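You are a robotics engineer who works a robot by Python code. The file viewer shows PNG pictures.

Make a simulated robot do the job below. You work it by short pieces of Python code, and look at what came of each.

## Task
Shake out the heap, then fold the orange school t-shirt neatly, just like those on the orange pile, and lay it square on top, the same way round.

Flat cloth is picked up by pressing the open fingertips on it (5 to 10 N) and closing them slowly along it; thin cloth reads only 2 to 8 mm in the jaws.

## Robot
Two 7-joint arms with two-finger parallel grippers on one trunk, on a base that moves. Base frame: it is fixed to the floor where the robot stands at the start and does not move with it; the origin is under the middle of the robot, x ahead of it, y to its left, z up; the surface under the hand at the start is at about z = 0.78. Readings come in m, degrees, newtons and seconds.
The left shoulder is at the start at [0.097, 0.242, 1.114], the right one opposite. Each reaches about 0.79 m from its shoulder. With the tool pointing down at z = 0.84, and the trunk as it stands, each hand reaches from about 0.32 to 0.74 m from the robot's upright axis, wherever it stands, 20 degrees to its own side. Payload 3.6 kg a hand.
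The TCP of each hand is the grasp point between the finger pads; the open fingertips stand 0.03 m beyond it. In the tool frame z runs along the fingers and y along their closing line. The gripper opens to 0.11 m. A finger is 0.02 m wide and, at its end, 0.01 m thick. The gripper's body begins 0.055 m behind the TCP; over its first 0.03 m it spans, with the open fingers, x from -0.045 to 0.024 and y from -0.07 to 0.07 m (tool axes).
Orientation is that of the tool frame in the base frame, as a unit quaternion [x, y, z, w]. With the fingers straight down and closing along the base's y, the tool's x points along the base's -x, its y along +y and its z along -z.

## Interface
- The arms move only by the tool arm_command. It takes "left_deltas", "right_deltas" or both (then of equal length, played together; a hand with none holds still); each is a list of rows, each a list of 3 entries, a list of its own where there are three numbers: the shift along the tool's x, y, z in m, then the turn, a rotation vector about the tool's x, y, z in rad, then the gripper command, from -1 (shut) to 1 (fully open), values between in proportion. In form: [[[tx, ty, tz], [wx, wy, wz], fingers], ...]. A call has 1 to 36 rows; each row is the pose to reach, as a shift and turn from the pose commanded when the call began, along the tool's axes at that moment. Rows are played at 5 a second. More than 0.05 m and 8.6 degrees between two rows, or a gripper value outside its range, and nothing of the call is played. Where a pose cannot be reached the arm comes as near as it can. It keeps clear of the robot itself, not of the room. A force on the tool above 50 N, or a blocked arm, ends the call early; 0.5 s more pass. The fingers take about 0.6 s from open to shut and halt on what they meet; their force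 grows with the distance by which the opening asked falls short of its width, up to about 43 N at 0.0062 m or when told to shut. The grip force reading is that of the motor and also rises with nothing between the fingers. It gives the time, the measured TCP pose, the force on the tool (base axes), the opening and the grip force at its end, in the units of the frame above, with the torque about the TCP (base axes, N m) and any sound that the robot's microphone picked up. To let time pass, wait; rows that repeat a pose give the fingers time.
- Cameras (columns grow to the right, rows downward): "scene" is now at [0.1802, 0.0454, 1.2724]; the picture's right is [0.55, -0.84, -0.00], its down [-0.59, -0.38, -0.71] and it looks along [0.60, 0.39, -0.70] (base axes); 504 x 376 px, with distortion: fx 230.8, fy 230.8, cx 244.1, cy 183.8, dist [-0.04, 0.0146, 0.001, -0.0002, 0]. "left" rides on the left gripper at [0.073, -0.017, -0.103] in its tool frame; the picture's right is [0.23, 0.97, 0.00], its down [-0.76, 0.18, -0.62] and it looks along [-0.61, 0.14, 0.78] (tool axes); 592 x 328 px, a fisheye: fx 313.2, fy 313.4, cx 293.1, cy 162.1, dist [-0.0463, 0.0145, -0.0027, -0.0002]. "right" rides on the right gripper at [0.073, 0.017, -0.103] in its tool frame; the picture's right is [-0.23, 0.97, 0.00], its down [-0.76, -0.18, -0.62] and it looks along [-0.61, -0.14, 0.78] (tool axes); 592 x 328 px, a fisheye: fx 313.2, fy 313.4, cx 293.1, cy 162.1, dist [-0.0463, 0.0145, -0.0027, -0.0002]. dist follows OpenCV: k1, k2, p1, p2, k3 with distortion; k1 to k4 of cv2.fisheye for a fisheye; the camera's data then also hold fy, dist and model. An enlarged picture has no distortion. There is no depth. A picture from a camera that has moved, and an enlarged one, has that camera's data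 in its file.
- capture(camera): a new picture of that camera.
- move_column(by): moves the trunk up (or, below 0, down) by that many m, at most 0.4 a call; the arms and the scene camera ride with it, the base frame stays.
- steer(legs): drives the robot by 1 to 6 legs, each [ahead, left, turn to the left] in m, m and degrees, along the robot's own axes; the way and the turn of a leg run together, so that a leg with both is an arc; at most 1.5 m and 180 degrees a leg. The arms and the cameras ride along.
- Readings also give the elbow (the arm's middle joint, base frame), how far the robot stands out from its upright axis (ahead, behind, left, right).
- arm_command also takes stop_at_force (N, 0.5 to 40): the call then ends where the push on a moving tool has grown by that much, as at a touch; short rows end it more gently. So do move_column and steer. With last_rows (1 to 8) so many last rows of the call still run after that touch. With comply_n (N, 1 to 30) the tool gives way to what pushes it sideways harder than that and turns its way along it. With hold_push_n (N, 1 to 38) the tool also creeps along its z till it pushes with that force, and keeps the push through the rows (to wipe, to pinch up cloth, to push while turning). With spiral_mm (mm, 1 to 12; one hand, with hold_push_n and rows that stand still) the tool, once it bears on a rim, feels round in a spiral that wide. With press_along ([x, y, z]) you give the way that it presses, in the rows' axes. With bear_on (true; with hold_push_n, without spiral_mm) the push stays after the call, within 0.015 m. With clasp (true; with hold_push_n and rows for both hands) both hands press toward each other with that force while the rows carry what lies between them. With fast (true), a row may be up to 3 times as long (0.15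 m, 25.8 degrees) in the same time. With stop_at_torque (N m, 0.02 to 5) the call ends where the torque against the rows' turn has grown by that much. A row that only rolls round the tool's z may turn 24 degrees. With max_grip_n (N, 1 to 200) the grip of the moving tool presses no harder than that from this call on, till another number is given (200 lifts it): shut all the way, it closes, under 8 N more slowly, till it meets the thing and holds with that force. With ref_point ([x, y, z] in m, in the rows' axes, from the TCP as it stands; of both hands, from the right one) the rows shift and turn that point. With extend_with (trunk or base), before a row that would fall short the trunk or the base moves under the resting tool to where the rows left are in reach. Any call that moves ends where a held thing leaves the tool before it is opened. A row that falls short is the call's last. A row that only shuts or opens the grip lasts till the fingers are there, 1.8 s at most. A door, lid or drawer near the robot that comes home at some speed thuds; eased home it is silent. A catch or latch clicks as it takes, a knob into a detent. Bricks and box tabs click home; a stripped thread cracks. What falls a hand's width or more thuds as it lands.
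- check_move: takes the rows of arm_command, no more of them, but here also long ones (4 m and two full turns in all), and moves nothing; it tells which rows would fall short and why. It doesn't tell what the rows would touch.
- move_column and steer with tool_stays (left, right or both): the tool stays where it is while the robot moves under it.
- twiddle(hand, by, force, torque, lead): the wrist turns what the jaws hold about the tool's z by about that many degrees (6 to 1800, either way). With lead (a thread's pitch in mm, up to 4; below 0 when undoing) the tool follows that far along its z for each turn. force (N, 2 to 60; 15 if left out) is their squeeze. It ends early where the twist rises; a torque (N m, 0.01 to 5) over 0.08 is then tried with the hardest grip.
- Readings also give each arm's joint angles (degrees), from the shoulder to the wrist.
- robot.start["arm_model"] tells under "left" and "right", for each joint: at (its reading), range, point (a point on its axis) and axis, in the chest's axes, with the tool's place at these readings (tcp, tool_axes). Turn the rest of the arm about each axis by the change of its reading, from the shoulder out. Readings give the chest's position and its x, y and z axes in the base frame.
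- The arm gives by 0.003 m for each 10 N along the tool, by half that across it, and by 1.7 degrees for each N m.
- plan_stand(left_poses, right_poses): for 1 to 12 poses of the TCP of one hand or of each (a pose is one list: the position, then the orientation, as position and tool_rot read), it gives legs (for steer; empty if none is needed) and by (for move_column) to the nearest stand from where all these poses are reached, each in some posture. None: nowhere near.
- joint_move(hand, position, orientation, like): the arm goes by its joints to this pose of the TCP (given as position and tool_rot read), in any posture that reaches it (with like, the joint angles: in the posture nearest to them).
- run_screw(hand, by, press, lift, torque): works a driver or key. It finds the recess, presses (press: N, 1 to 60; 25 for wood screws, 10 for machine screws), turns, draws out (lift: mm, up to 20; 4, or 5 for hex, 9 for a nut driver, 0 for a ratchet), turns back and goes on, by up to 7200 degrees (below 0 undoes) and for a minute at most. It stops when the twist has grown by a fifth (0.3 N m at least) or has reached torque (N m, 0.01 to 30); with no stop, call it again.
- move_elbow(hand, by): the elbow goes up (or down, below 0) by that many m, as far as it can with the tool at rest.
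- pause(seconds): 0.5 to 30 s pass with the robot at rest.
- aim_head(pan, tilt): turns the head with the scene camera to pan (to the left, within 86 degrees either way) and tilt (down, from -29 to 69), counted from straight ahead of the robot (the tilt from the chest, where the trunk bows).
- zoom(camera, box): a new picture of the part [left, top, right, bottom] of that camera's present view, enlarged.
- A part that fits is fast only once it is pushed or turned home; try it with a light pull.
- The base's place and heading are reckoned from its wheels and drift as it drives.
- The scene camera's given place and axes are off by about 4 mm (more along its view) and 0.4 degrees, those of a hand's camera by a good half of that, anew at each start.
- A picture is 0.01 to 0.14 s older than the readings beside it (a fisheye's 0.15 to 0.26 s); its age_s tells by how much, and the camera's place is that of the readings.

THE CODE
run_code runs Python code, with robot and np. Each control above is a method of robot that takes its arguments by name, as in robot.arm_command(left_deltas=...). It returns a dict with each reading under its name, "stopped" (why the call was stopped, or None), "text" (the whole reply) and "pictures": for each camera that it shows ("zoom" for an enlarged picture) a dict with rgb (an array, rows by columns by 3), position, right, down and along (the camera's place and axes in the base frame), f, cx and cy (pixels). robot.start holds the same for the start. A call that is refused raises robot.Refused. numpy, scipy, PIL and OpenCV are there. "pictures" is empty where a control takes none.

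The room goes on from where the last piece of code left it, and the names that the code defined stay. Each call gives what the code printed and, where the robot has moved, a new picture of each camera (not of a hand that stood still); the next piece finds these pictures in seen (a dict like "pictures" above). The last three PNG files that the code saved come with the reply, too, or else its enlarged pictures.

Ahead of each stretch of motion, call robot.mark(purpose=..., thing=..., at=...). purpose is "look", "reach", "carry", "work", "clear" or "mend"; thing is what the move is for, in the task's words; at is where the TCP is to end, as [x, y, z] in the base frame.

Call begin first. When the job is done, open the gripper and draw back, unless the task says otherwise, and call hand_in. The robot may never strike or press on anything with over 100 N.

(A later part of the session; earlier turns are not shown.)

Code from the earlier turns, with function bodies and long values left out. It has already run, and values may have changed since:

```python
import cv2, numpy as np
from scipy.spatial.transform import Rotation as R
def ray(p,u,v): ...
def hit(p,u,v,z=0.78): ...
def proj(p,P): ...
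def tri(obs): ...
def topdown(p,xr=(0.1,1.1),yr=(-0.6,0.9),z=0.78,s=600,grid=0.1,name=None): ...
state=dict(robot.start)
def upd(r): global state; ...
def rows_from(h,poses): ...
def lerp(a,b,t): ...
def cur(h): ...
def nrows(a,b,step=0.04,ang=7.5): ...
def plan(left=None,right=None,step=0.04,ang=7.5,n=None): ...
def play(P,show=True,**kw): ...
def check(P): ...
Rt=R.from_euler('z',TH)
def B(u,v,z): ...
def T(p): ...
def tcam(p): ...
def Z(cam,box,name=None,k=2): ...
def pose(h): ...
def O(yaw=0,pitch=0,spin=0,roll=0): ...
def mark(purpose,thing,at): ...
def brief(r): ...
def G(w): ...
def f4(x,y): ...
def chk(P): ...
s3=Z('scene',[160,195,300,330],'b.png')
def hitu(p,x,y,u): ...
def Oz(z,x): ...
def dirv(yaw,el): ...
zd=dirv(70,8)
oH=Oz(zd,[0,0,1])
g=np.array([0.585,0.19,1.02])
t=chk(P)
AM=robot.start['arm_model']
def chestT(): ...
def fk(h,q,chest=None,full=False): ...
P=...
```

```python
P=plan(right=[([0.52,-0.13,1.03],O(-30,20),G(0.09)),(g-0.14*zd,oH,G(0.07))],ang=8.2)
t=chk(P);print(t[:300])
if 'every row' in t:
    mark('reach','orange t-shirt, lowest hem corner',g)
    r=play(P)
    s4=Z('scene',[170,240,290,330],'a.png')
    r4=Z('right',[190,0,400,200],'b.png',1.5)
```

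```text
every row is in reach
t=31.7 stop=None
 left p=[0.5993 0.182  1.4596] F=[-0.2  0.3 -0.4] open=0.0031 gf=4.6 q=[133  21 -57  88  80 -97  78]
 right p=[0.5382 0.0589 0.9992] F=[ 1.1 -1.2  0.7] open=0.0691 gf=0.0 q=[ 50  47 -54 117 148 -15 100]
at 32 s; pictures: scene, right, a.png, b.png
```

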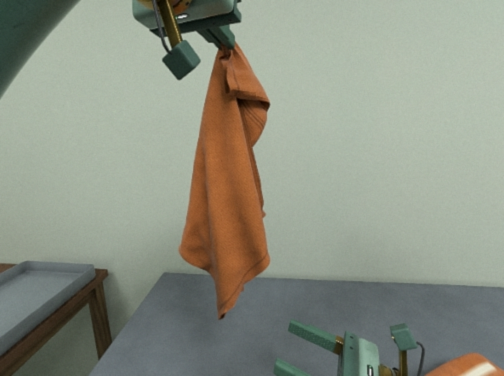

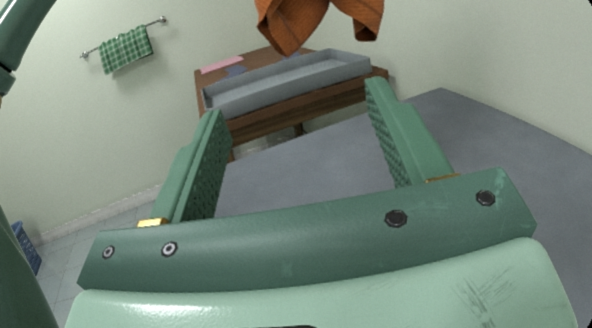

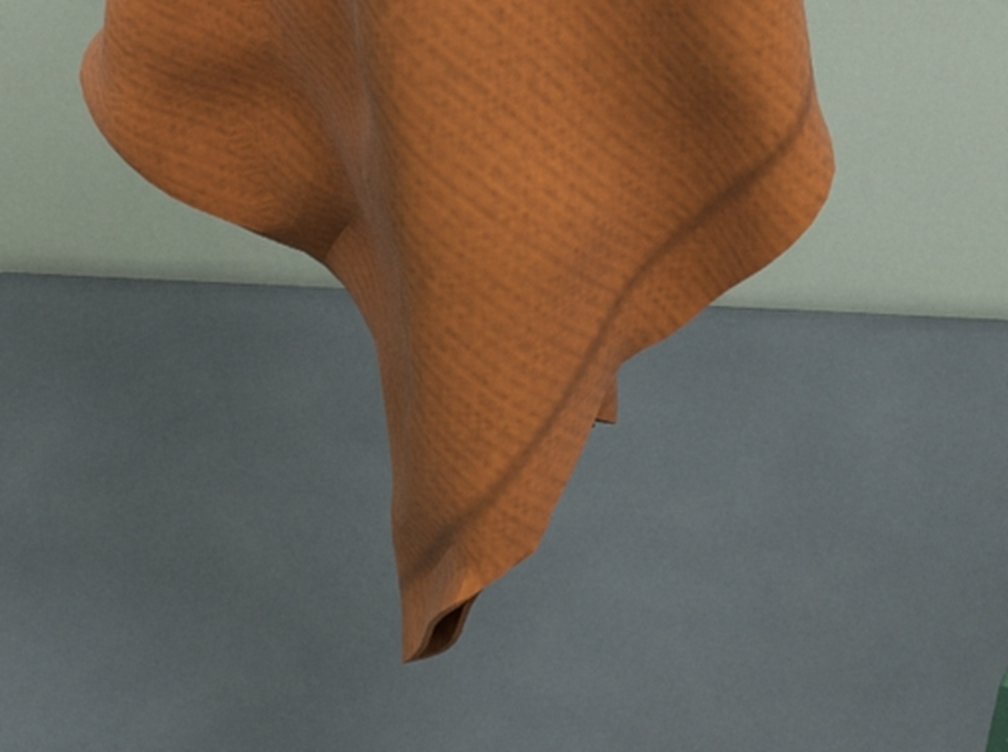

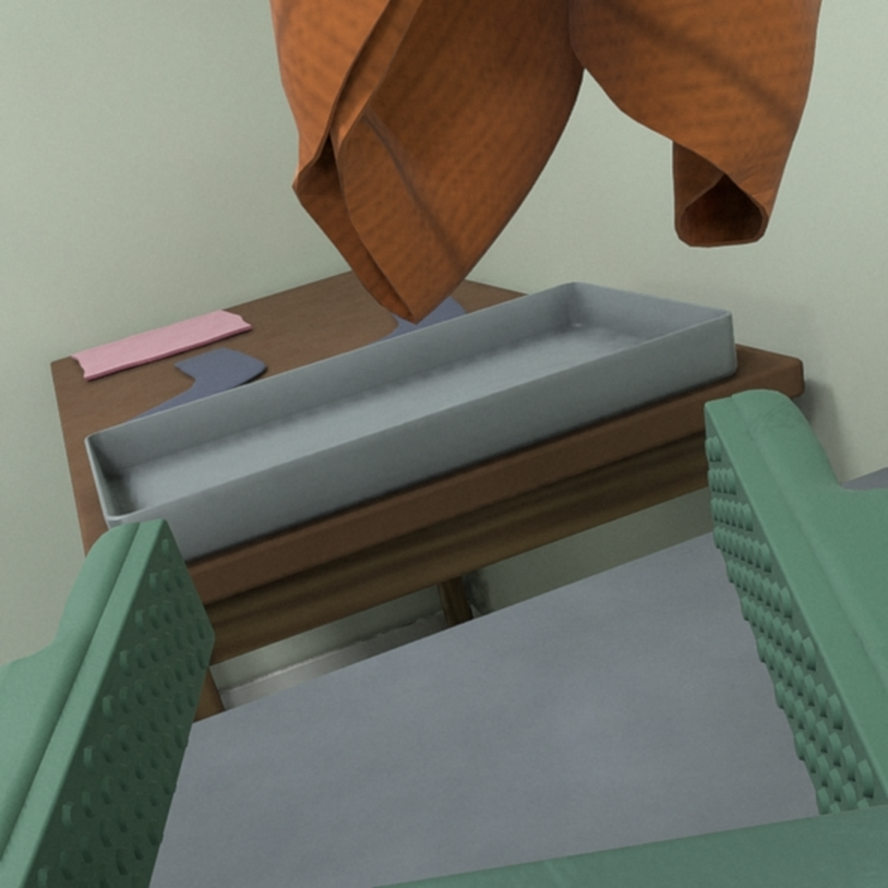

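```python
print('corner',tri([(s4,404/2,662/2),(r4,415/1.5,323/1.5)]))
print('hem kink',tri([(s4,478/2,592/2),(r4,295/1.5,186/1.5)]))
print('hem kink2',tri([(s4,535/2,550/2),(r4,295/1.5,186/1.5)]))
print('hemline end',tri([(s4,402/2,580/2),(r4,460/1.5,270/1.5)]))
print('sleeve',tri([(s4,616/2,422/2),(r4,765/1.5,235/1.5)]))
```

```text
corner (array([0.5807, 0.193 , 1.0085]), array([0.0003, 0.0003]))
hem kink (array([0.5605, 0.1735, 1.0429]), array([0.0019, 0.0019]))
hem kink2 (array([0.5614, 0.163 , 1.0469]), array([0.0062, 0.0062]))
hemline end (array([0.5943, 0.1962, 1.016 ]), array([0.0007, 0.0007]))
sleeve (array([0.6456, 0.1553, 1.0152]), array([0.0041, 0.0041]))
at 32 s; pictures: none, as the robot has not moved
```

```python
g=np.array([0.584,0.180,1.024])
r=play(plan(right=[(g,oH,G(0.058))],step=0.025))
s5=Z('scene',[170,260,290,350],'a.png')
r5=Z('right',[190,0,400,200],'b.png',1.5)
```

```text
t=33.6 stop=None
 left p=[0.5993 0.1818 1.46  ] F=[-0.1 -0.1 -0.1] open=0.0031 gf=3.9 q=[133  21 -57  88  80 -97  78]
 right p=[0.5848 0.1806 1.0237] F=[ 1.2 -1.3  0.8] open=0.0581 gf=0.0 q=[ 71  28 -72 103 149  -1  95]
at 34 s; pictures: scene, right, a.png, b.png
```

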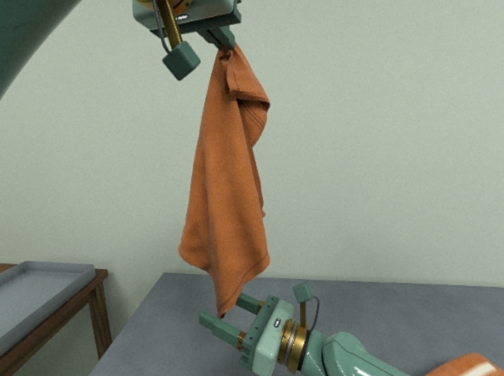

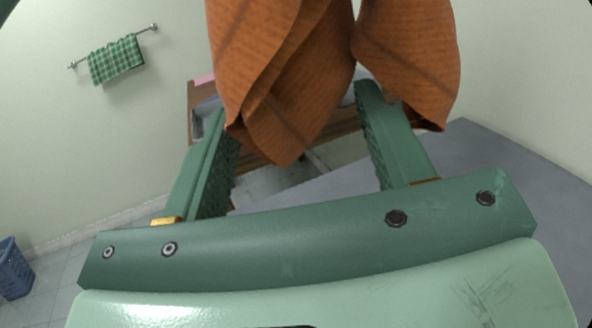

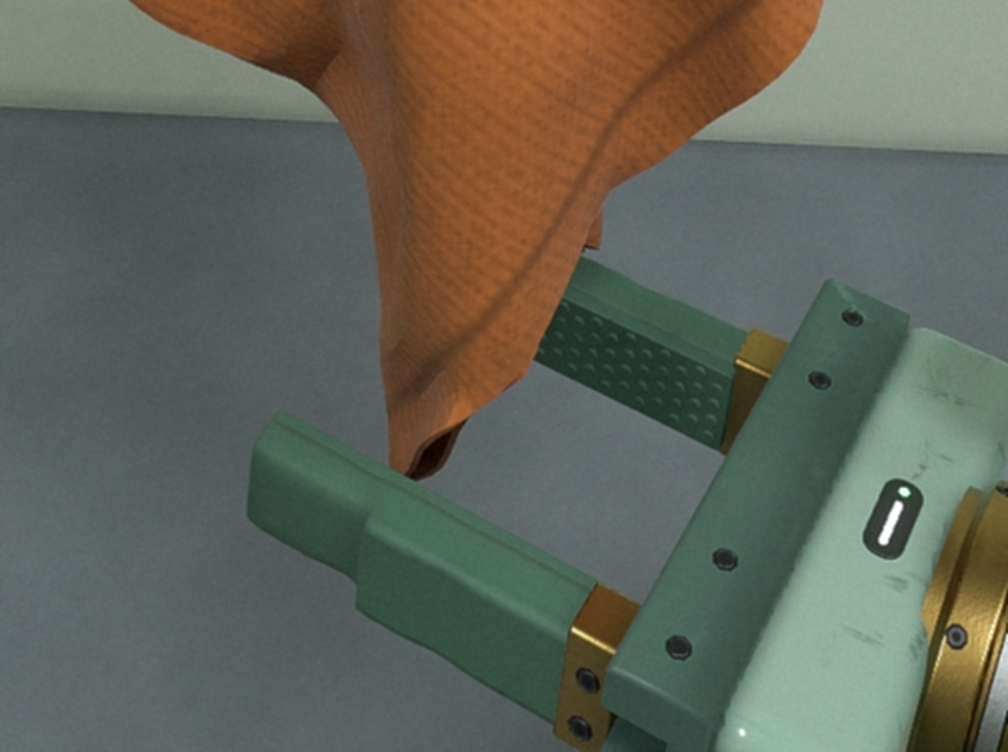

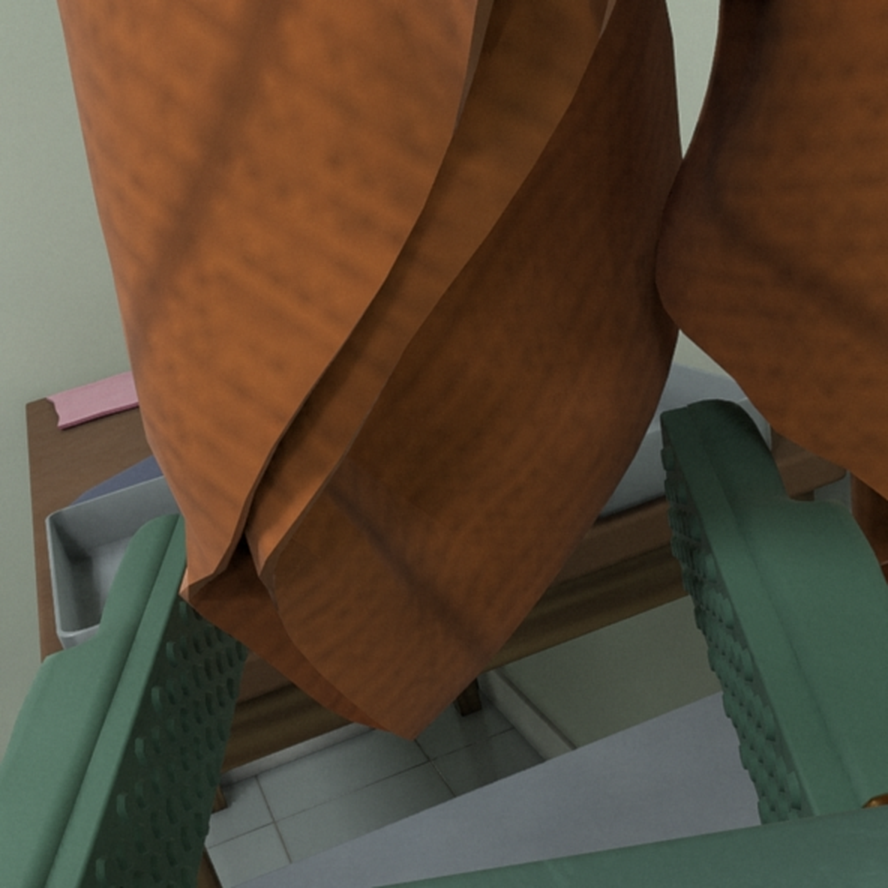

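```python
r=play(plan(right=[(g+[-0.001,0,0.004],oH,G(0.03)),(None,None,-1)],n=[1,1]))
s5=Z('scene',[170,260,290,350],'a.png')
r5=Z('right',[190,0,400,200],'b.png',1.5)
```

```text
t=35.1 stop=None
 left p=[0.5995 0.1822 1.4596] F=[-0.1 -0.1 -0.4] open=0.0031 gf=4.9 q=[133  21 -57  88  80 -97  78]
 right p=[0.583  0.1798 1.0272] F=[ 1.1 -1.1  0.2] open=0.0025 gf=43.3 q=[ 72  28 -72 104 150   0  95]
at 36 s; pictures: scene, right, a.png, b.png
```

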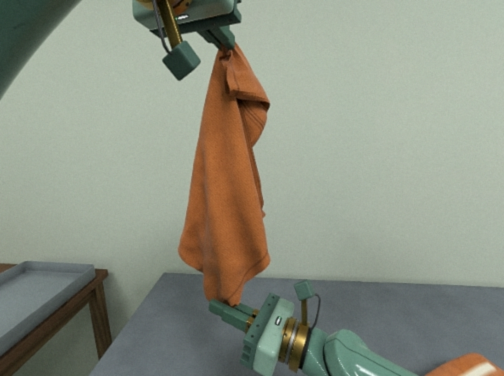

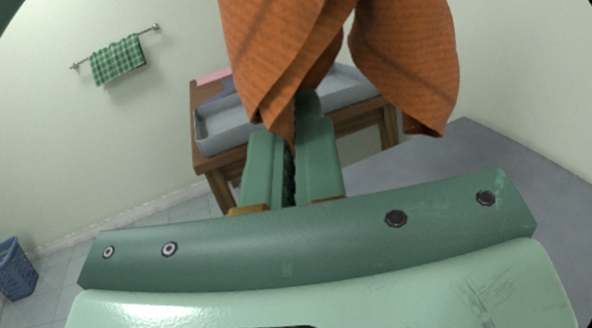

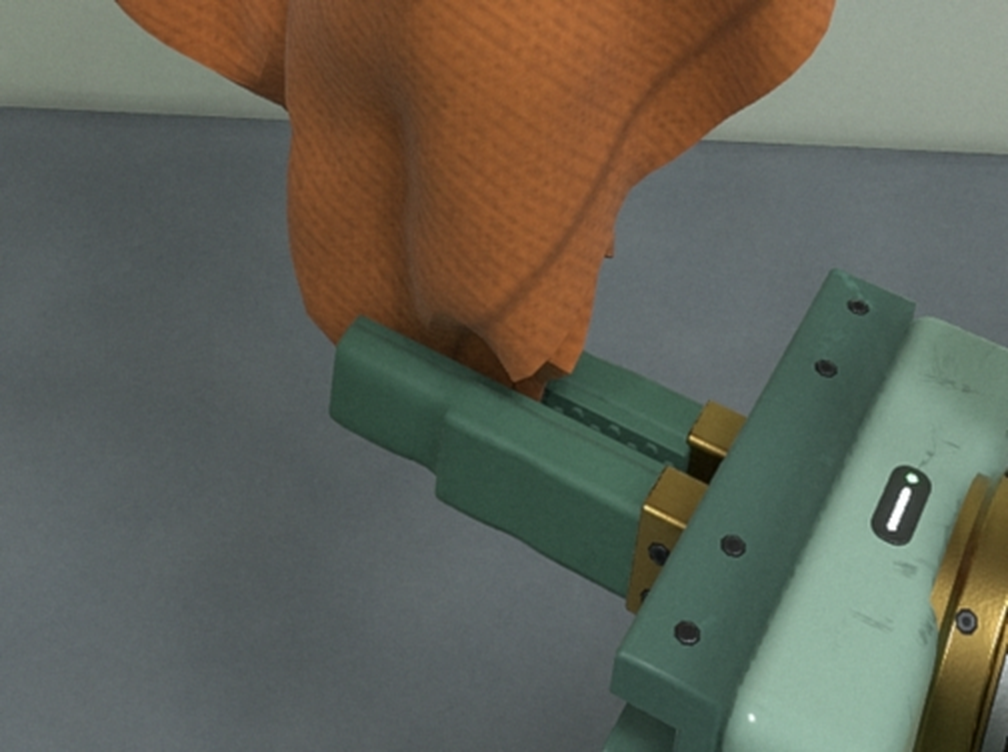

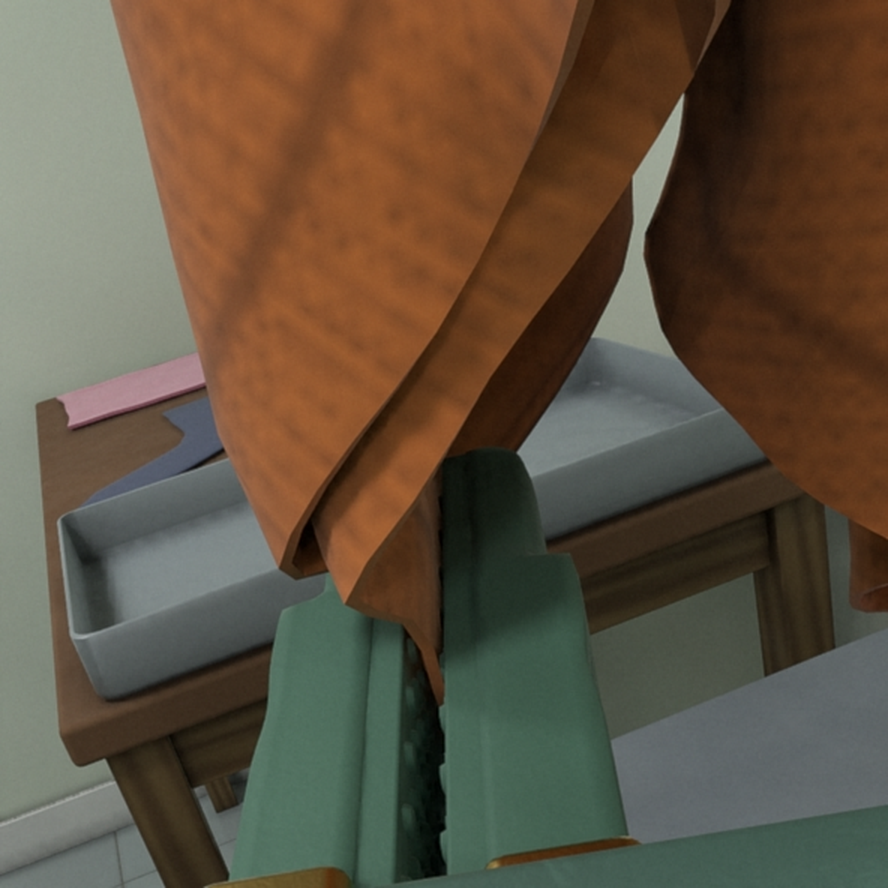

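```python
oR=O(0,55,90)
oL=O(-40,85)
WL=[([0.60,0.27,1.36],O(-20,85),-1),([0.60,0.30,1.20],O(-30,85),-1),([0.59,0.22,1.10],oL,-1)]
WR=[([0.58,0.03,1.14],Oz([0.55,0.75,-0.2],[-0.1,0.35,0.9]),-1),([0.58,0.0,1.30],Oz([0.8,0.35,-0.45],[-0.1,0.8,0.5]),-1),([0.58,0.04,1.42],oR,-1)]
P=plan(left=WL,right=WR,step=0.035)
print(len(P['left']),[round(float(np.linalg.norm(a[0]-b[0])),3) for a,b in zip(P['left'],P['right'])])
print(chk(P))
```

```text
17 [0.4, 0.371, 0.348, 0.333, 0.325, 0.326, 0.301, 0.284, 0.277, 0.281, 0.294, 0.317, 0.312, 0.315, 0.326, 0.343, 0.367]
right hand would fall short: row 8, 9, 10, 11, 12, 13, 14, 15, 16, 17 (row 8: joint 1, 3 at its end (1 is at the shoulder); short by 0.009 m and 2.0 degrees; another posture of the arm reaches the last pose; with extend_with the robot looks for a place from which the rows are in reach)
at 36 s; pictures: scene
```

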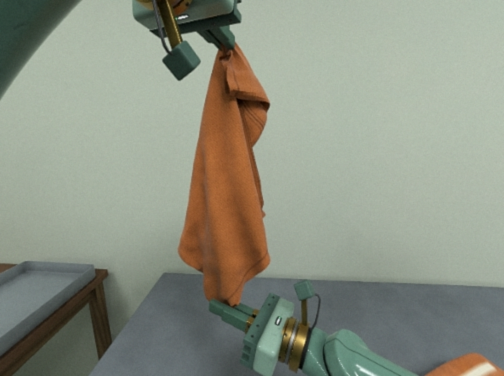

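```python
from scipy.optimize import least_squares
def ik(h,p,o,q0,chest=None,w=1e-4):
    rg=np.array(AM[h]['range']); q0=np.clip(q0,rg[:,0]+1,rg[:,1]-1)
    def f(q):
        P_,Ro=fk(h,q,chest); return np.r_[P_-p,0.2*(o.inv()*Ro).as_rotvec(),w*np.radians(q-q0)]
    s_=least_squares(f,q0,bounds=(rg[:,0],rg[:,1]),max_nfev=60)
    return s_.x,np.linalg.norm(s_.fun[:6])
rng=np.random.default_rng(0)
for i in range(8):
    rg=np.array(AM['right']['range']);q,e=ik('right',np.array([0.58,0.04,1.42]),oR,rng.uniform(rg[:,0],rg[:,1]))
    if e<1e-3: print(np.round(q),fk('right',q,full=True)[2][3])
for nm,WR in dict(
 a=[([0.60,0.03,1.14],Oz([0.7,0.7,0.0],[0,0.3,0.9]),-1),([0.60,0.0,1.30],Oz([0.9,0.35,-0.1],[-0.1,0.8,0.5]),-1),([0.60,0.04,1.42],O(0,75,90),-1)],
 b=[([0.60,0.03,1.14],Oz([0.4,0.8,-0.4],[0,0.3,0.9]),-1),([0.60,0.0,1.30],Oz([0.5,0.5,-0.6],[-0.1,0.8,0.5]),-1),([0.60,0.04,1.42],O(0,55,90),-1)],
 c=[([0.62,0.03,1.14],Oz([0.9,0.4,0.1],[0,0.0,0.9]),-1),([0.62,0.0,1.30],Oz([0.9,0.1,0.1],[-0.1,0.6,0.7]),-1),([0.60,0.04,1.42],O(0,80,90),-1)],
 d=[([0.60,0.03,1.14],Oz([0.6,0.7,0.3],[0,0.3,0.9]),-1),([0.60,0.0,1.30],Oz([0.7,0.5,0.3],[-0.5,0.5,0.5]),-1),([0.60,0.04,1.42],O(20,95,90),-1)],
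 ).items():
    P=plan(right=WR,step=0.035); print(nm,len(P['right']),chk(P)[:220])
```

```text
[ 170.   11. -112.   68.  137.  -93.  170.] [ 0.2697 -0.1673  1.399 ]
[ 143.   10.  -63.   68. -164.  135.  -89.] [ 0.369  -0.1611  1.3285]
[ 136.    5.  -49.   68.  115. -152. -161.] [ 0.3908 -0.139   1.3041]
[ 153.   13.  -82.   68. -136.  117.  -75.] [ 0.334  -0.1757  1.3586]
[ 154.   13.  -84.   68. -134.  116.  -74.] [ 0.3303 -0.1763  1.3614]
a 18 every row is in reach
b 17 every row is in reach
c 21 every row is in reach
d 19 every row is in reach
at 36 s; pictures: scene
```

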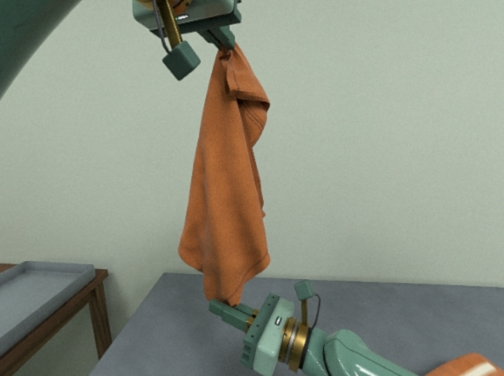

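```python
opts=dict(
 a=[([0.60,0.03,1.14],Oz([0.7,0.7,0.0],[0,0.3,0.9]),-1),([0.60,0.0,1.30],Oz([0.9,0.35,-0.1],[-0.1,0.8,0.5]),-1),([0.60,0.04,1.42],O(0,75,90),-1)],
 b=[([0.60,0.03,1.14],Oz([0.4,0.8,-0.4],[0,0.3,0.9]),-1),([0.60,0.0,1.30],Oz([0.5,0.5,-0.6],[-0.1,0.8,0.5]),-1),([0.60,0.04,1.42],O(0,55,90),-1)],
 c=[([0.62,0.03,1.14],Oz([0.9,0.4,0.1],[0,0.0,0.9]),-1),([0.62,0.0,1.30],Oz([0.9,0.1,0.1],[-0.1,0.6,0.7]),-1),([0.60,0.04,1.42],O(0,80,90),-1)],
 d=[([0.60,0.03,1.14],Oz([0.6,0.7,0.3],[0,0.3,0.9]),-1),([0.60,0.0,1.30],Oz([0.7,0.5,0.3],[-0.5,0.5,0.5]),-1),([0.60,0.04,1.42],O(20,95,90),-1)])
tail=[([0.60,-0.02,1.32],O(0,60,90),-1),([0.78,-0.02,1.22],O(0,60,90),-1),([0.55,-0.02,0.95],O(0,40,90),-1),([0.37,-0.02,0.83],O(0,25,90),-1)]
def chkw(**W):
    a={}
    for h,w in W.items():
        a[h+'_deltas']=rows_from(h,[(np.array(p,float),o,g_) for p,o,g_ in w])
    return robot.check_move(**a)['text']
for nm,WR in opts.items():
    print(nm,chkw(right=WR+tail)[:300])
for p,o,_ in tail:
    out=[]
    for q0 in ([140,30,-90,90,140,-100,160],[140,30,-90,90,-140,100,-70]):
        q,e=ik('right',np.array(p),o,np.array(q0,float)); out.append((np.round(q).astype(int).tolist(),round(e,4)))
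    print(p,out)
```

```text
a right hand would fall short: row 4, 7 (row 4: joint 2, 6 at its end (1 is at the shoulder); short by 0.055 m and 8.0 degrees; the last pose is in reach with the trunk moved by 0.05 m; with extend_with the robot looks for a place from which the rows are in reach)
b right hand would fall short: row 4, 5, 6, 7 (row 4: joint 1, 7 at its end (1 is at the shoulder); short by 0.065 m and 3.0 degrees; the last pose is in reach with the trunk moved by 0.05 m; with extend_with the robot looks for a place from which the rows are in reach)
c right hand would fall short: row 7 (row 7: joint 4 at its end (1 is at the shoulder); short by 0.077 m and 5.0 degrees; the last pose is in reach with the trunk moved by 0.05 m; with extend_with the robot looks for a place from which the rows are in reach)
d right hand would fall short: row 4, 7 (row 4: joint 2, 6 at its end (1 is at the shoulder); short by 0.028 m and 11.0 degrees; the last pose is in reach with the trunk moved by 0.05 m; with extend_with the robot looks for a place from which the rows are in reach)
[0.6, -0.02, 1.32] [([170, 27, -121, 95, 118, -72, 172], np.float64(0.0157)), ([142, 31, -82, 99, -144, 110, -59], np.float64(0.0))]
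[0.78, -0.02, 1.22] [([127, 21, -94, 69, 84, -76, 167], np.float64(0.0)), ([123, 21, -87, 69, -145, 81, -59], np.float64(0.0))]
[0.55, -0.02, 0.95] [([37, -7, -20, 129, 56, -159, 172], np.float64(0.0)), ([117, 37, -110, 129, -157, 94, -17], np.float64(0.0))]
[0.37, -0.02, 0.83] [([2, -5, -34, 144, 40, -155, 172], np.float64(0.0187)), ([108, 21, -127, 144, -164, 99, 12], np.float64(0.0188))]
at 36 s; pictures: scene
```

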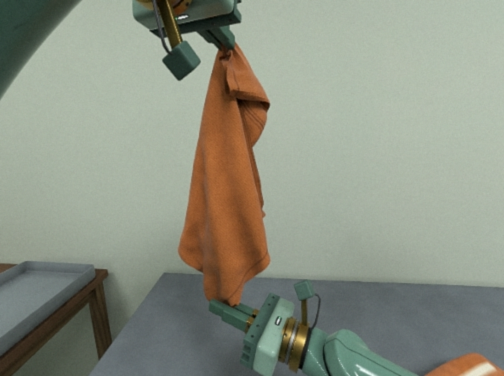

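```python
for sp in (50,60,70):
  tail=[([0.60,0.04,1.42],O(0,70,sp),-1),([0.60,-0.02,1.32],O(0,60,sp),-1),([0.84,-0.02,1.26],O(0,70,sp),-1),([0.60,-0.02,0.98],O(0,40,sp),-1),([0.42,-0.02,0.83],O(0,10,sp),-1)]
  for nm,WR in dict(e=[([0.60,0.05,1.16],Oz([0.55,0.75,-0.2],[-0.1,0.35,0.9]),-1)],f=[([0.60,0.05,1.16],Oz([0.4,0.8,-0.4],[0,0.3,0.9]),-1)],g=[([0.60,0.05,1.16],Oz([0.5,0.7,-0.4],[-0.4,0.6,0.6]),-1)]).items():
    print(sp,nm,chkw(right=WR+tail)[:150])
  for p,o,_ in tail:
    q,e=ik('right',np.array(p),o,np.array([130,30,-90,90,120,-100,130.])); print('   ',p,np.round(q).astype(int).tolist(),round(e,4))
```

```text
50 e right hand would fall short: row 6 (row 6: joint 7 at its end (1 is at the shoulder); short by 0.14 m and 20.0 degrees; another posture of the arm rea
50 f right hand would fall short: row 6 (row 6: joint 7 at its end (1 is at the shoulder); short by 0.14 m and 20.0 degrees; another posture of the arm rea
50 g right hand would fall short: row 6 (row 6: joint 7 at its end (1 is at the shoulder); short by 0.14 m and 20.0 degrees; another posture of the arm rea
    [0.6, 0.04, 1.42] [149, 18, -81, 80, 102, -107, 146] 0.0
    [0.6, -0.02, 1.32] [145, 32, -86, 99, 108, -106, 150] 0.0
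    [0.84, -0.02, 1.26] [128, 11, -99, 47, 79, -59, 115] 0.0
    [0.6, -0.02, 0.98] [112, 37, -98, 119, 84, -95, 166] 0.0
    [0.42, -0.02, 0.83] [119, 30, -129, 132, 90, -68, 172] 0.0137
60 e right hand would fall short: row 6 (row 6: joint 6, 7 at its end (1 is at the shoulder); short by 0.207 m and 31.0 degrees; another posture of the arm
60 f right hand would fall short: row 6 (row 6: joint 6, 7 at its end (1 is at the shoulder); short by 0.207 m and 31.0 degrees; another posture of the arm
60 g right hand would fall short: row 6 (row 6: joint 6, 7 at its end (1 is at the shoulder); short by 0.207 m and 31.0 degrees; another posture of the arm
    [0.6, 0.04, 1.42] [145, 17, -75, 80, 100, -112, 157] 0.0
    [0.6, -0.02, 1.32] [146, 32, -88, 99, 108, -104, 160] 0.0
    [0.84, -0.02, 1.26] [127, 11, -98, 47, 78, -59, 125] 0.0
    [0.6, -0.02, 0.98] [78, 32, -60, 119, 84, -127, 172] 0.0
    [0.42, -0.02, 0.83] [136, 13, -147, 129, 95, -40, 172] 0.0257
70 e right hand would fall short: row 2, 3, 4, 6 (row 2: joint 1, 5 at its end (1 is at the shoulder); short by 0.206 m and 72.0 degrees; another posture o
70 f right hand would fall short: row 6 (row 6: joint 6, 7 at its end (1 is at the shoulder); short by 0.218 m and 32.0 degrees; another posture of the arm
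70 g right hand would fall short: row 6 (row 6: joint 6, 7 at its end (1 is at the shoulder); short by 0.218 m and 32.0 degrees; another posture of the arm
    [0.6, 0.04, 1.42] [147, 17, -77, 80, 101, -110, 166] 0.0
    [0.6, -0.02, 1.32] [149, 32, -92, 99, 108, -101, 169] 0.0
    [0.84, -0.02, 1.26] [127, 11, -96, 47, 77, -60, 135] 0.0
    [0.6, -0.02, 0.98] [55, 9, -30, 119, 78, -157, 172] 0.0
    [0.42, -0.02, 0.83] [136, 13, -147, 127, 103, -39, 172] 0.0367
at 36 s; pictures: scene
```

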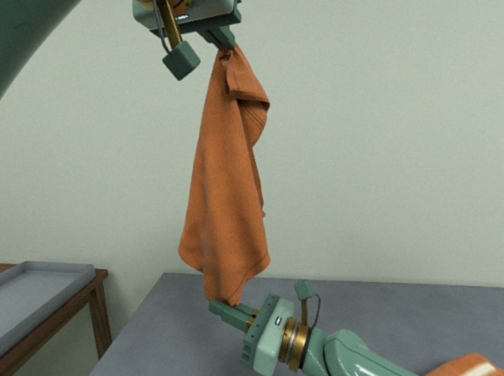

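```python
tail=[([0.60,-0.02,1.32],O(0,60,90),-1),([0.86,-0.02,1.26],O(0,70,90),-1),([0.60,-0.02,0.98],O(0,40,90),-1),([0.42,-0.02,0.83],O(0,10,90),-1)]
WR=[([0.62,0.03,1.14],Oz([0.9,0.4,0.1],[0,0.0,0.9]),-1),([0.62,0.0,1.30],Oz([0.9,0.1,0.1],[-0.1,0.6,0.7]),-1),([0.60,0.05,1.43],O(0,75,90),-1)]
WL=[([0.61,0.27,1.37],O(-20,85),-1),([0.61,0.30,1.22],O(-35,85),-1),([0.60,0.22,1.11],O(-55,85),-1)]
print(chkw(right=WR+tail)[:300])
P=plan(left=WL,right=WR,step=0.035,ang=8)
print(len(P['left']),max(round(float(np.linalg.norm(a[0]-b[0])),3) for a,b in zip(P['left'],P['right'])))
t=chk(P);print(t[:300])
if 'every row' in t:
    mark('work','orange t-shirt: hang it from the hem corner',[0.60,0.05,1.43])
    r=play(P)
```

```text
every row is in reach
19 0.401
every row is in reach
t=40.1 stop=None
 left p=[0.6006 0.2202 1.11  ] F=[-0.3  0.4 -0.1] open=0.0031 gf=4.1 q=[ 76  55 -55 119  82 -27  13]
 right p=[0.5999 0.0495 1.429 ] F=[ 0.2 -0.4 -1.1] open=0.0025 gf=43.5 q=[128   7 -47  82 163 134 -92]
at 40 s; pictures: scene, right, left
```

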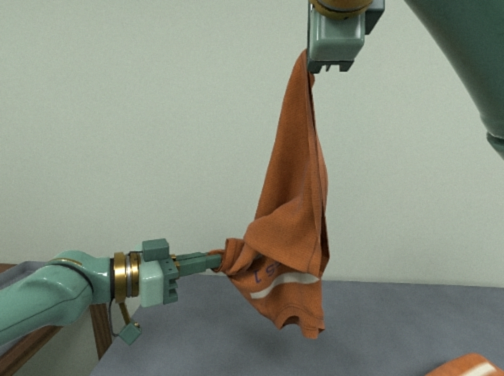

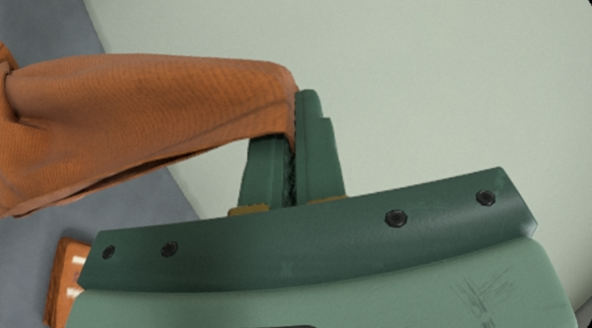

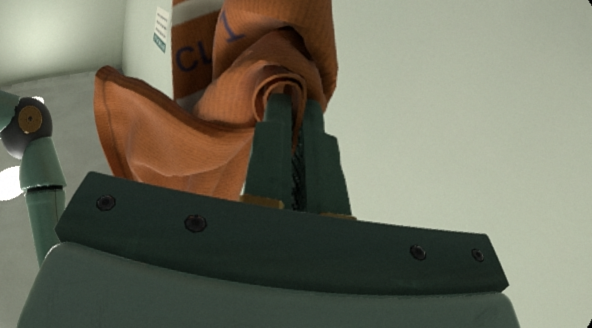

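```python
p,o=pose('left'); zt=o.apply([0,0,1])
mark('clear','orange t-shirt sleeve',p-0.08*zt+[0,0,0.03])
r=play(plan(left=[(None,None,G(0.06)),(p-0.08*zt+[0,0,0.03],None,G(0.07))],step=0.03))
r=upd(robot.pause(seconds=1.5))
s6=Z('scene',[230,150,380,300],'a.png')
```

```text
t=41.6 stop=None
 left p=[0.5544 0.2852 1.1477] F=[-0.4  0.4 -0.2] open=0.0700 gf=0.1 q=[ 75  71 -49 126 107 -26  -1]
 right p=[0.5986 0.0492 1.4293] F=[-0.1 -0.7 -1.2] open=0.0025 gf=43.1 q=[128   7 -47  82 163 134 -92]
at 43 s; pictures: scene, left, a.png
```

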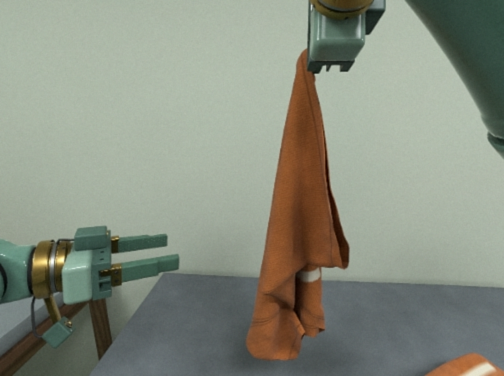

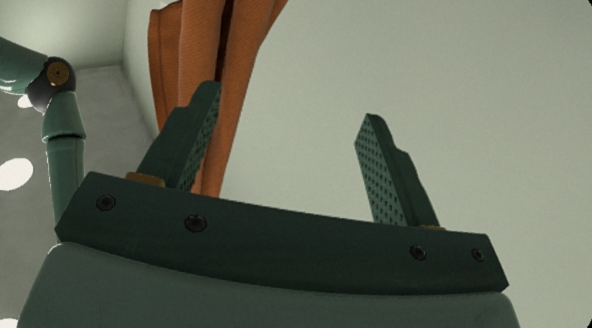

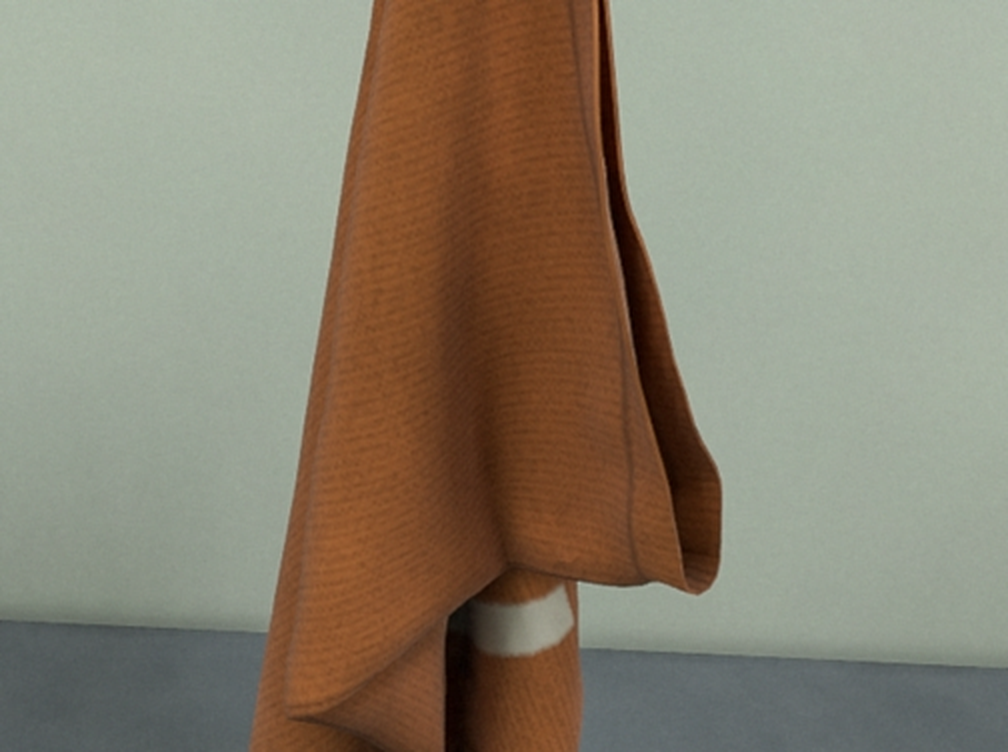

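```python
s7=Z('scene',[290,215,380,285],'a.png')
l7=Z('left',[120,0,260,130],'b.png',1.5)
s8=Z('scene',[250,30,370,170],'c.png')
```

```text
at 46 s; pictures: a.png, b.png, c.png
```

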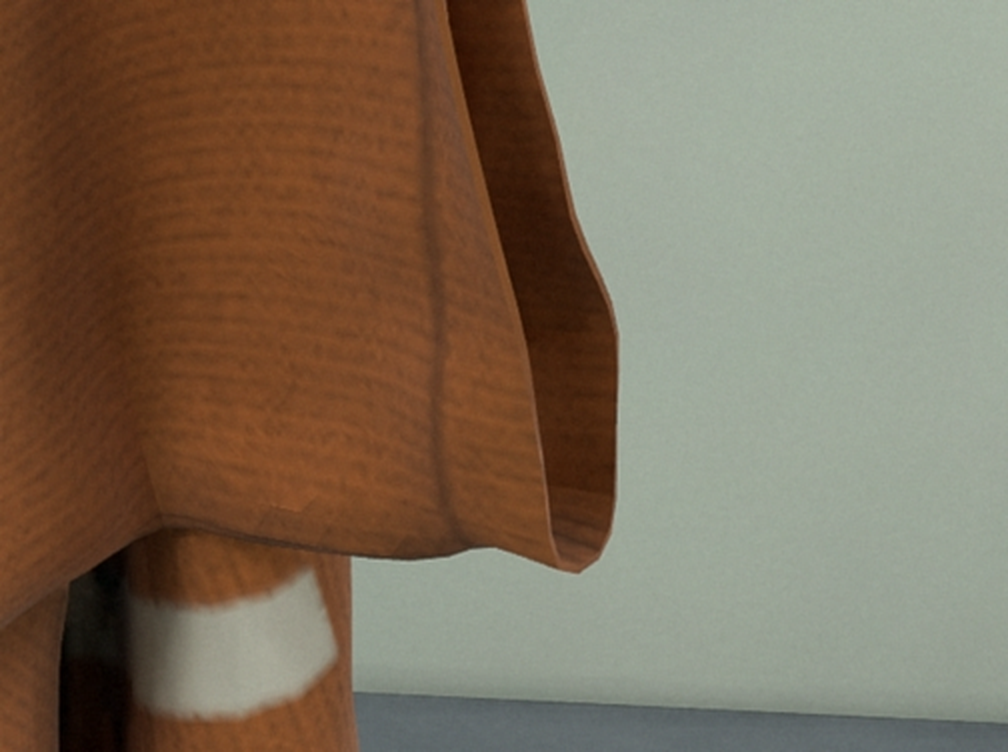

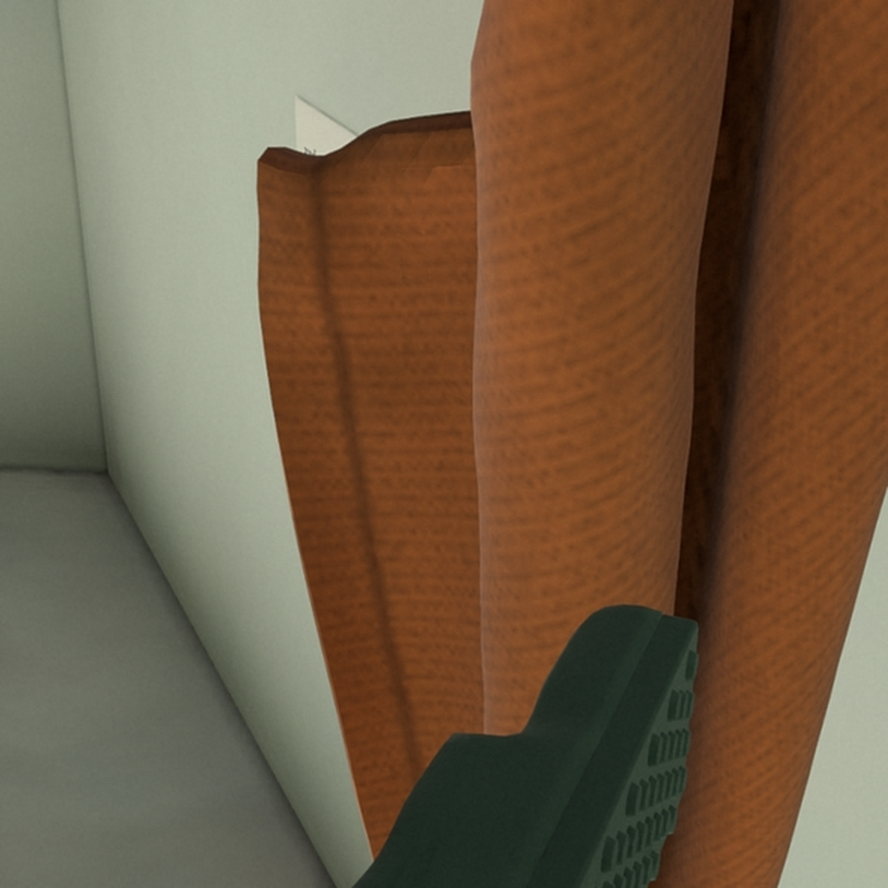

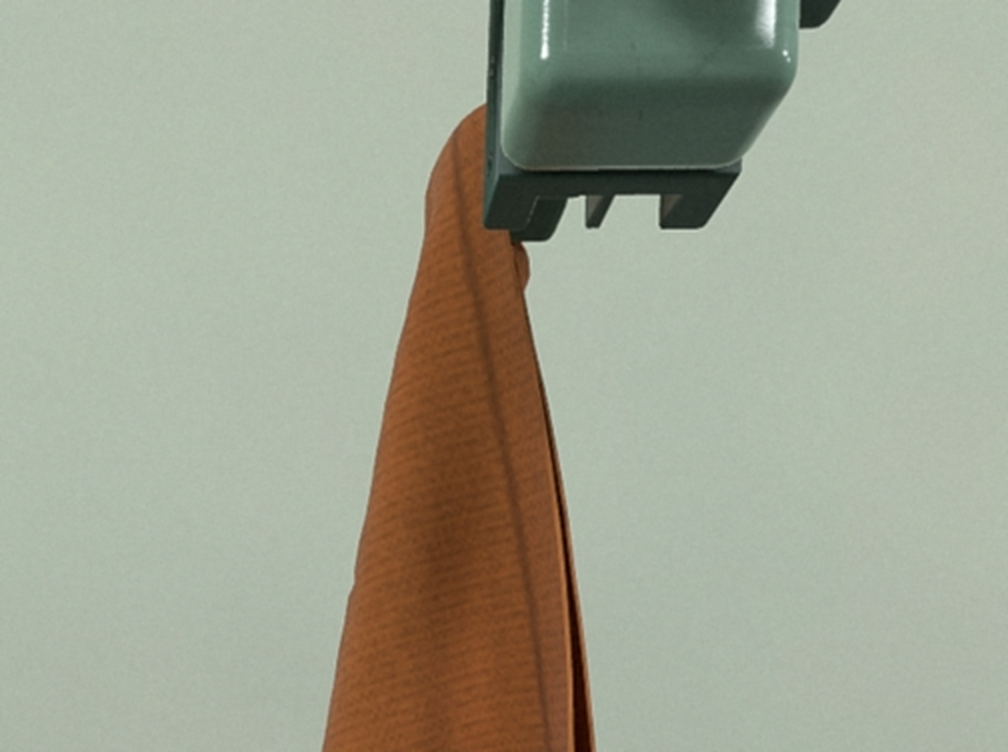

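```python
print('corner',tri([(s7,572/2,572/2),(l7,268/1.5,148/1.5)]))
print('hemline bottom',tri([(s7,458/2,540/2),(l7,320/1.5,165/1.5)]))
print('mark',tri([(s7,275/2,508/2),(l7,440/1.5,168/1.5)]))
print('hemline kink',tri([(s7,443/2,345/2),(l7,335/1.5,330/1.5)]))
print(state['left_elbow'],state['right_elbow'])
```

```text
corner (array([0.559 , 0.0022, 1.1356]), array([0.0013, 0.0013]))
hemline bottom (array([0.5654, 0.0156, 1.1354]), array([0.0011, 0.0011]))
mark (array([0.5815, 0.0372, 1.1295]), array([0.0011, 0.0011]))
hemline kink (array([0.566 , 0.0198, 1.1648]), array([0.0012, 0.0012]))
[0.0051, 0.685, 1.0769] [0.44, 0.0119, 1.2669]
at 46 s; pictures: none, as the robot has not moved
```

```python
P=plan(right=[([0.635,0.09,1.41],O(0,78,68),-1),([0.67,0.13,1.39],O(0,80,45),-1)],left=[([0.52,0.23,1.13],O(-22,88),G(0.07)),([0.51,0.11,1.115],O(10,90),G(0.07))],step=0.03,ang=6)
t=chk(P);print(len(P['left']),t[:400])
if 'every row' in t:
    mark('reach','orange t-shirt, second hem corner',[0.62,0.11,1.115])
    r=play(P)
    r=upd(robot.pause(seconds=1.0))
```

```text
12 left hand would fall short: row 4, 5, 6, 7, 8, 9, 10, 11, 12 (row 4: joint 4 at its end (1 is at the shoulder); short by 0.004 m and 1.0 degrees; another posture of the arm reaches the last pose; with extend_with the robot looks for a place from which the rows are in reach)
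at 46 s; pictures: scene
```

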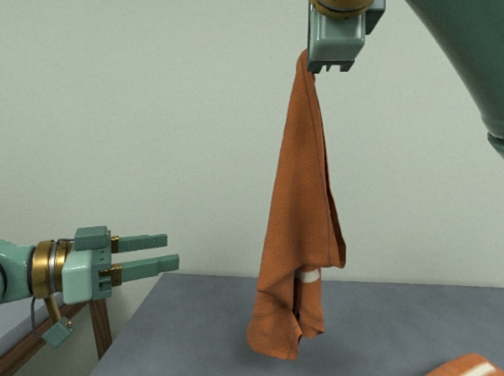

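```python
P=plan(right=[([0.69,0.07,1.40],O(0,78,68),-1),([0.74,0.10,1.38],O(0,80,45),-1)],left=[([0.575,0.20,1.12],O(-25,88),G(0.07)),([0.585,0.085,1.10],O(8,90),G(0.07))],step=0.028,ang=6)
t=chk(P);print(len(P['left']),t[:400])
if 'every row' in t:
    mark('reach','orange t-shirt, second hem corner',[0.69,0.08,1.10])
    r=play(P)
    r=upd(robot.pause(seconds=1.0))
```

```text
12 every row is in reach
t=48.9 stop=None
 left p=[0.5846 0.0861 1.0995] F=[-0.1  0.3  0. ] open=0.0700 gf=0.0 q=[  65   -4  -62  111    5 -125   96]
 right p=[0.7397 0.1001 1.3805] F=[-0.  -0.9 -0.8] open=0.0025 gf=43.1 q=[ 114  -12  -32   55  153   95 -130]
at 50 s; pictures: scene, right, left
```

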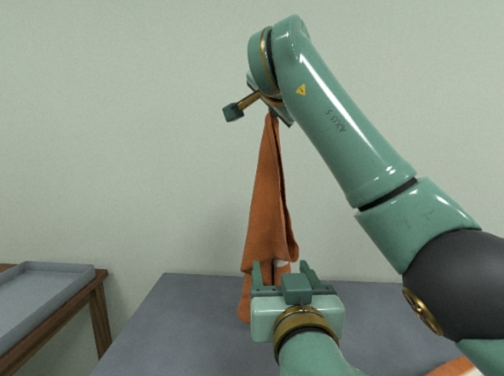

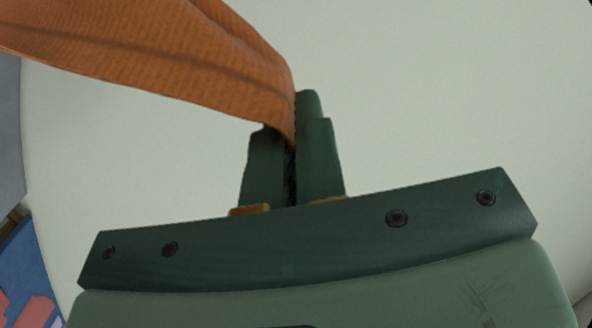

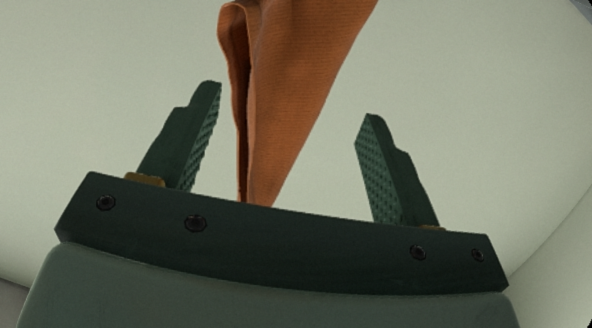

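```python
s9=Z('scene',[245,215,325,280],'a.png')
l9=Z('left',[190,0,310,110],'b.png',1.5)
```

```text
at 52 s; pictures: a.png, b.png
```

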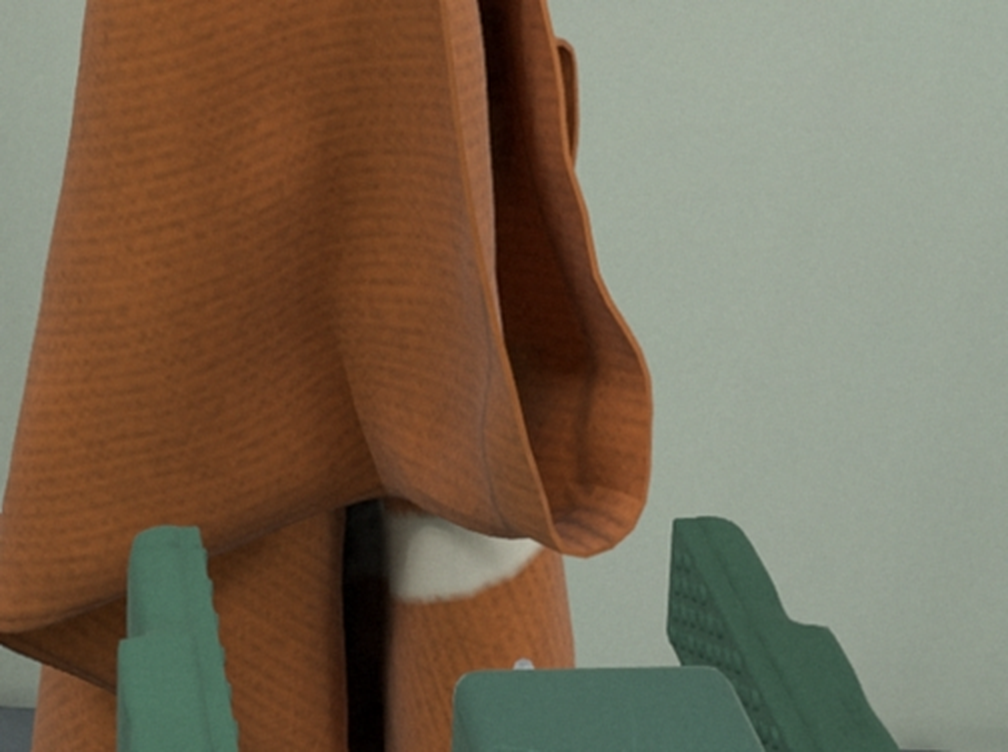

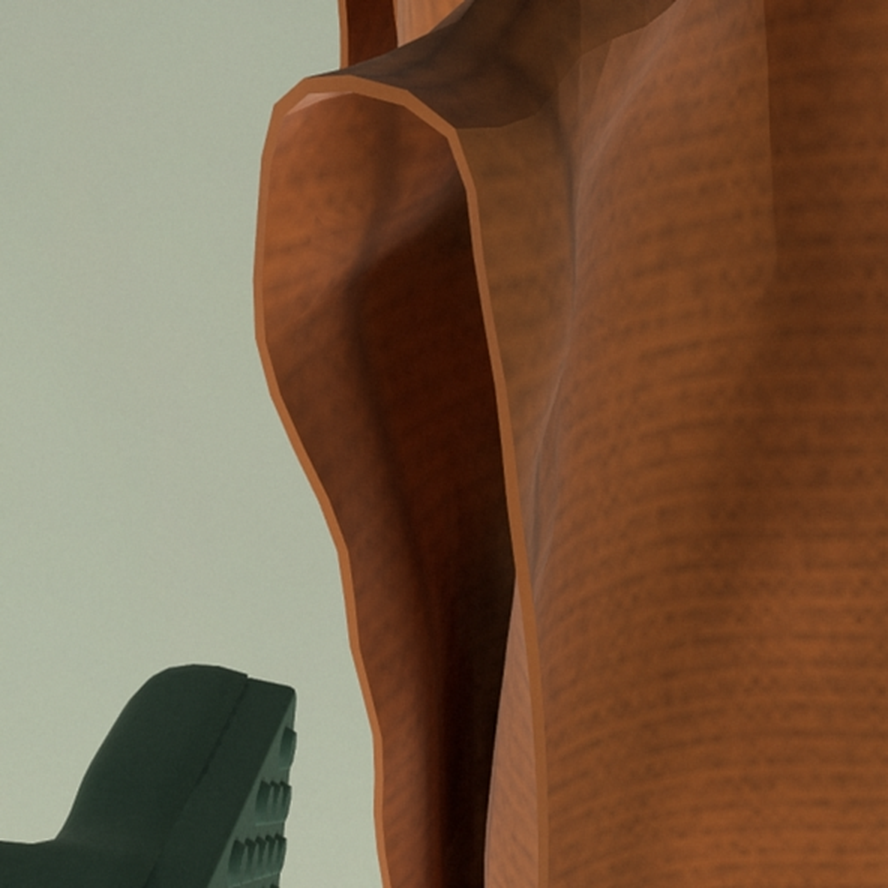

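```python
print('bottom',tri([(s9,587/2,556/2),(l9,345/1.5,78/1.5)]))
print('left side',tri([(s9,556/2,548/2),(l9,457/1.5,130/1.5)]))
print('right kink',tri([(s9,650/2,375/2),(l9,258/1.5,335/1.5)]))
print('right kink2',tri([(s9,597/2,275/2),(l9,343/1.5,548/1.5)]))
print('left kink2',tri([(s9,495/2,285/2),(l9,520/1.5,572/1.5)]))
```

```text
bottom (array([0.6824, 0.0543, 1.0655]), array([0.0021, 0.0021]))
left side (array([0.6807, 0.0621, 1.0675]), array([0.0001, 0.0001]))
right kink (array([0.6975, 0.0452, 1.0933]), array([0.0006, 0.0006]))
right kink2 (array([0.6964, 0.0556, 1.113 ]), array([0.0005, 0.0005]))
left kink2 (array([0.6939, 0.0741, 1.1114]), array([0.0006, 0.0006]))
at 52 s; pictures: none, as the robot has not moved
```

```python
gL=np.array([0.688,0.055,1.083]); oL=O(18,90)
P=plan(left=[(gL-0.06*oL.apply([0,0,1]),oL,G(0.06)),(gL,oL,G(0.052))],step=0.022,ang=6)
t=chk(P);print(len(P['left']),t[:400])
if 'every row' in t:
    r=play(P)
    s9=Z('scene',[245,215,325,280],'a.png')
    l9=Z('left',[200,20,400,220],'b.png',1.5)
```

```text
7 every row is in reach
t=53.7 stop=None
 left p=[0.6879 0.0549 1.084 ] F=[-0.2 -0.   0. ] open=0.0520 gf=0.1 q=[  76  -13  -63   75    0 -113  106]
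 right p=[0.7396 0.0999 1.3804] F=[ 0.  -0.4 -1. ] open=0.0025 gf=43.1 q=[ 114  -12  -32   54  153   95 -130]
at 54 s; pictures: scene, left, a.png, b.png
```

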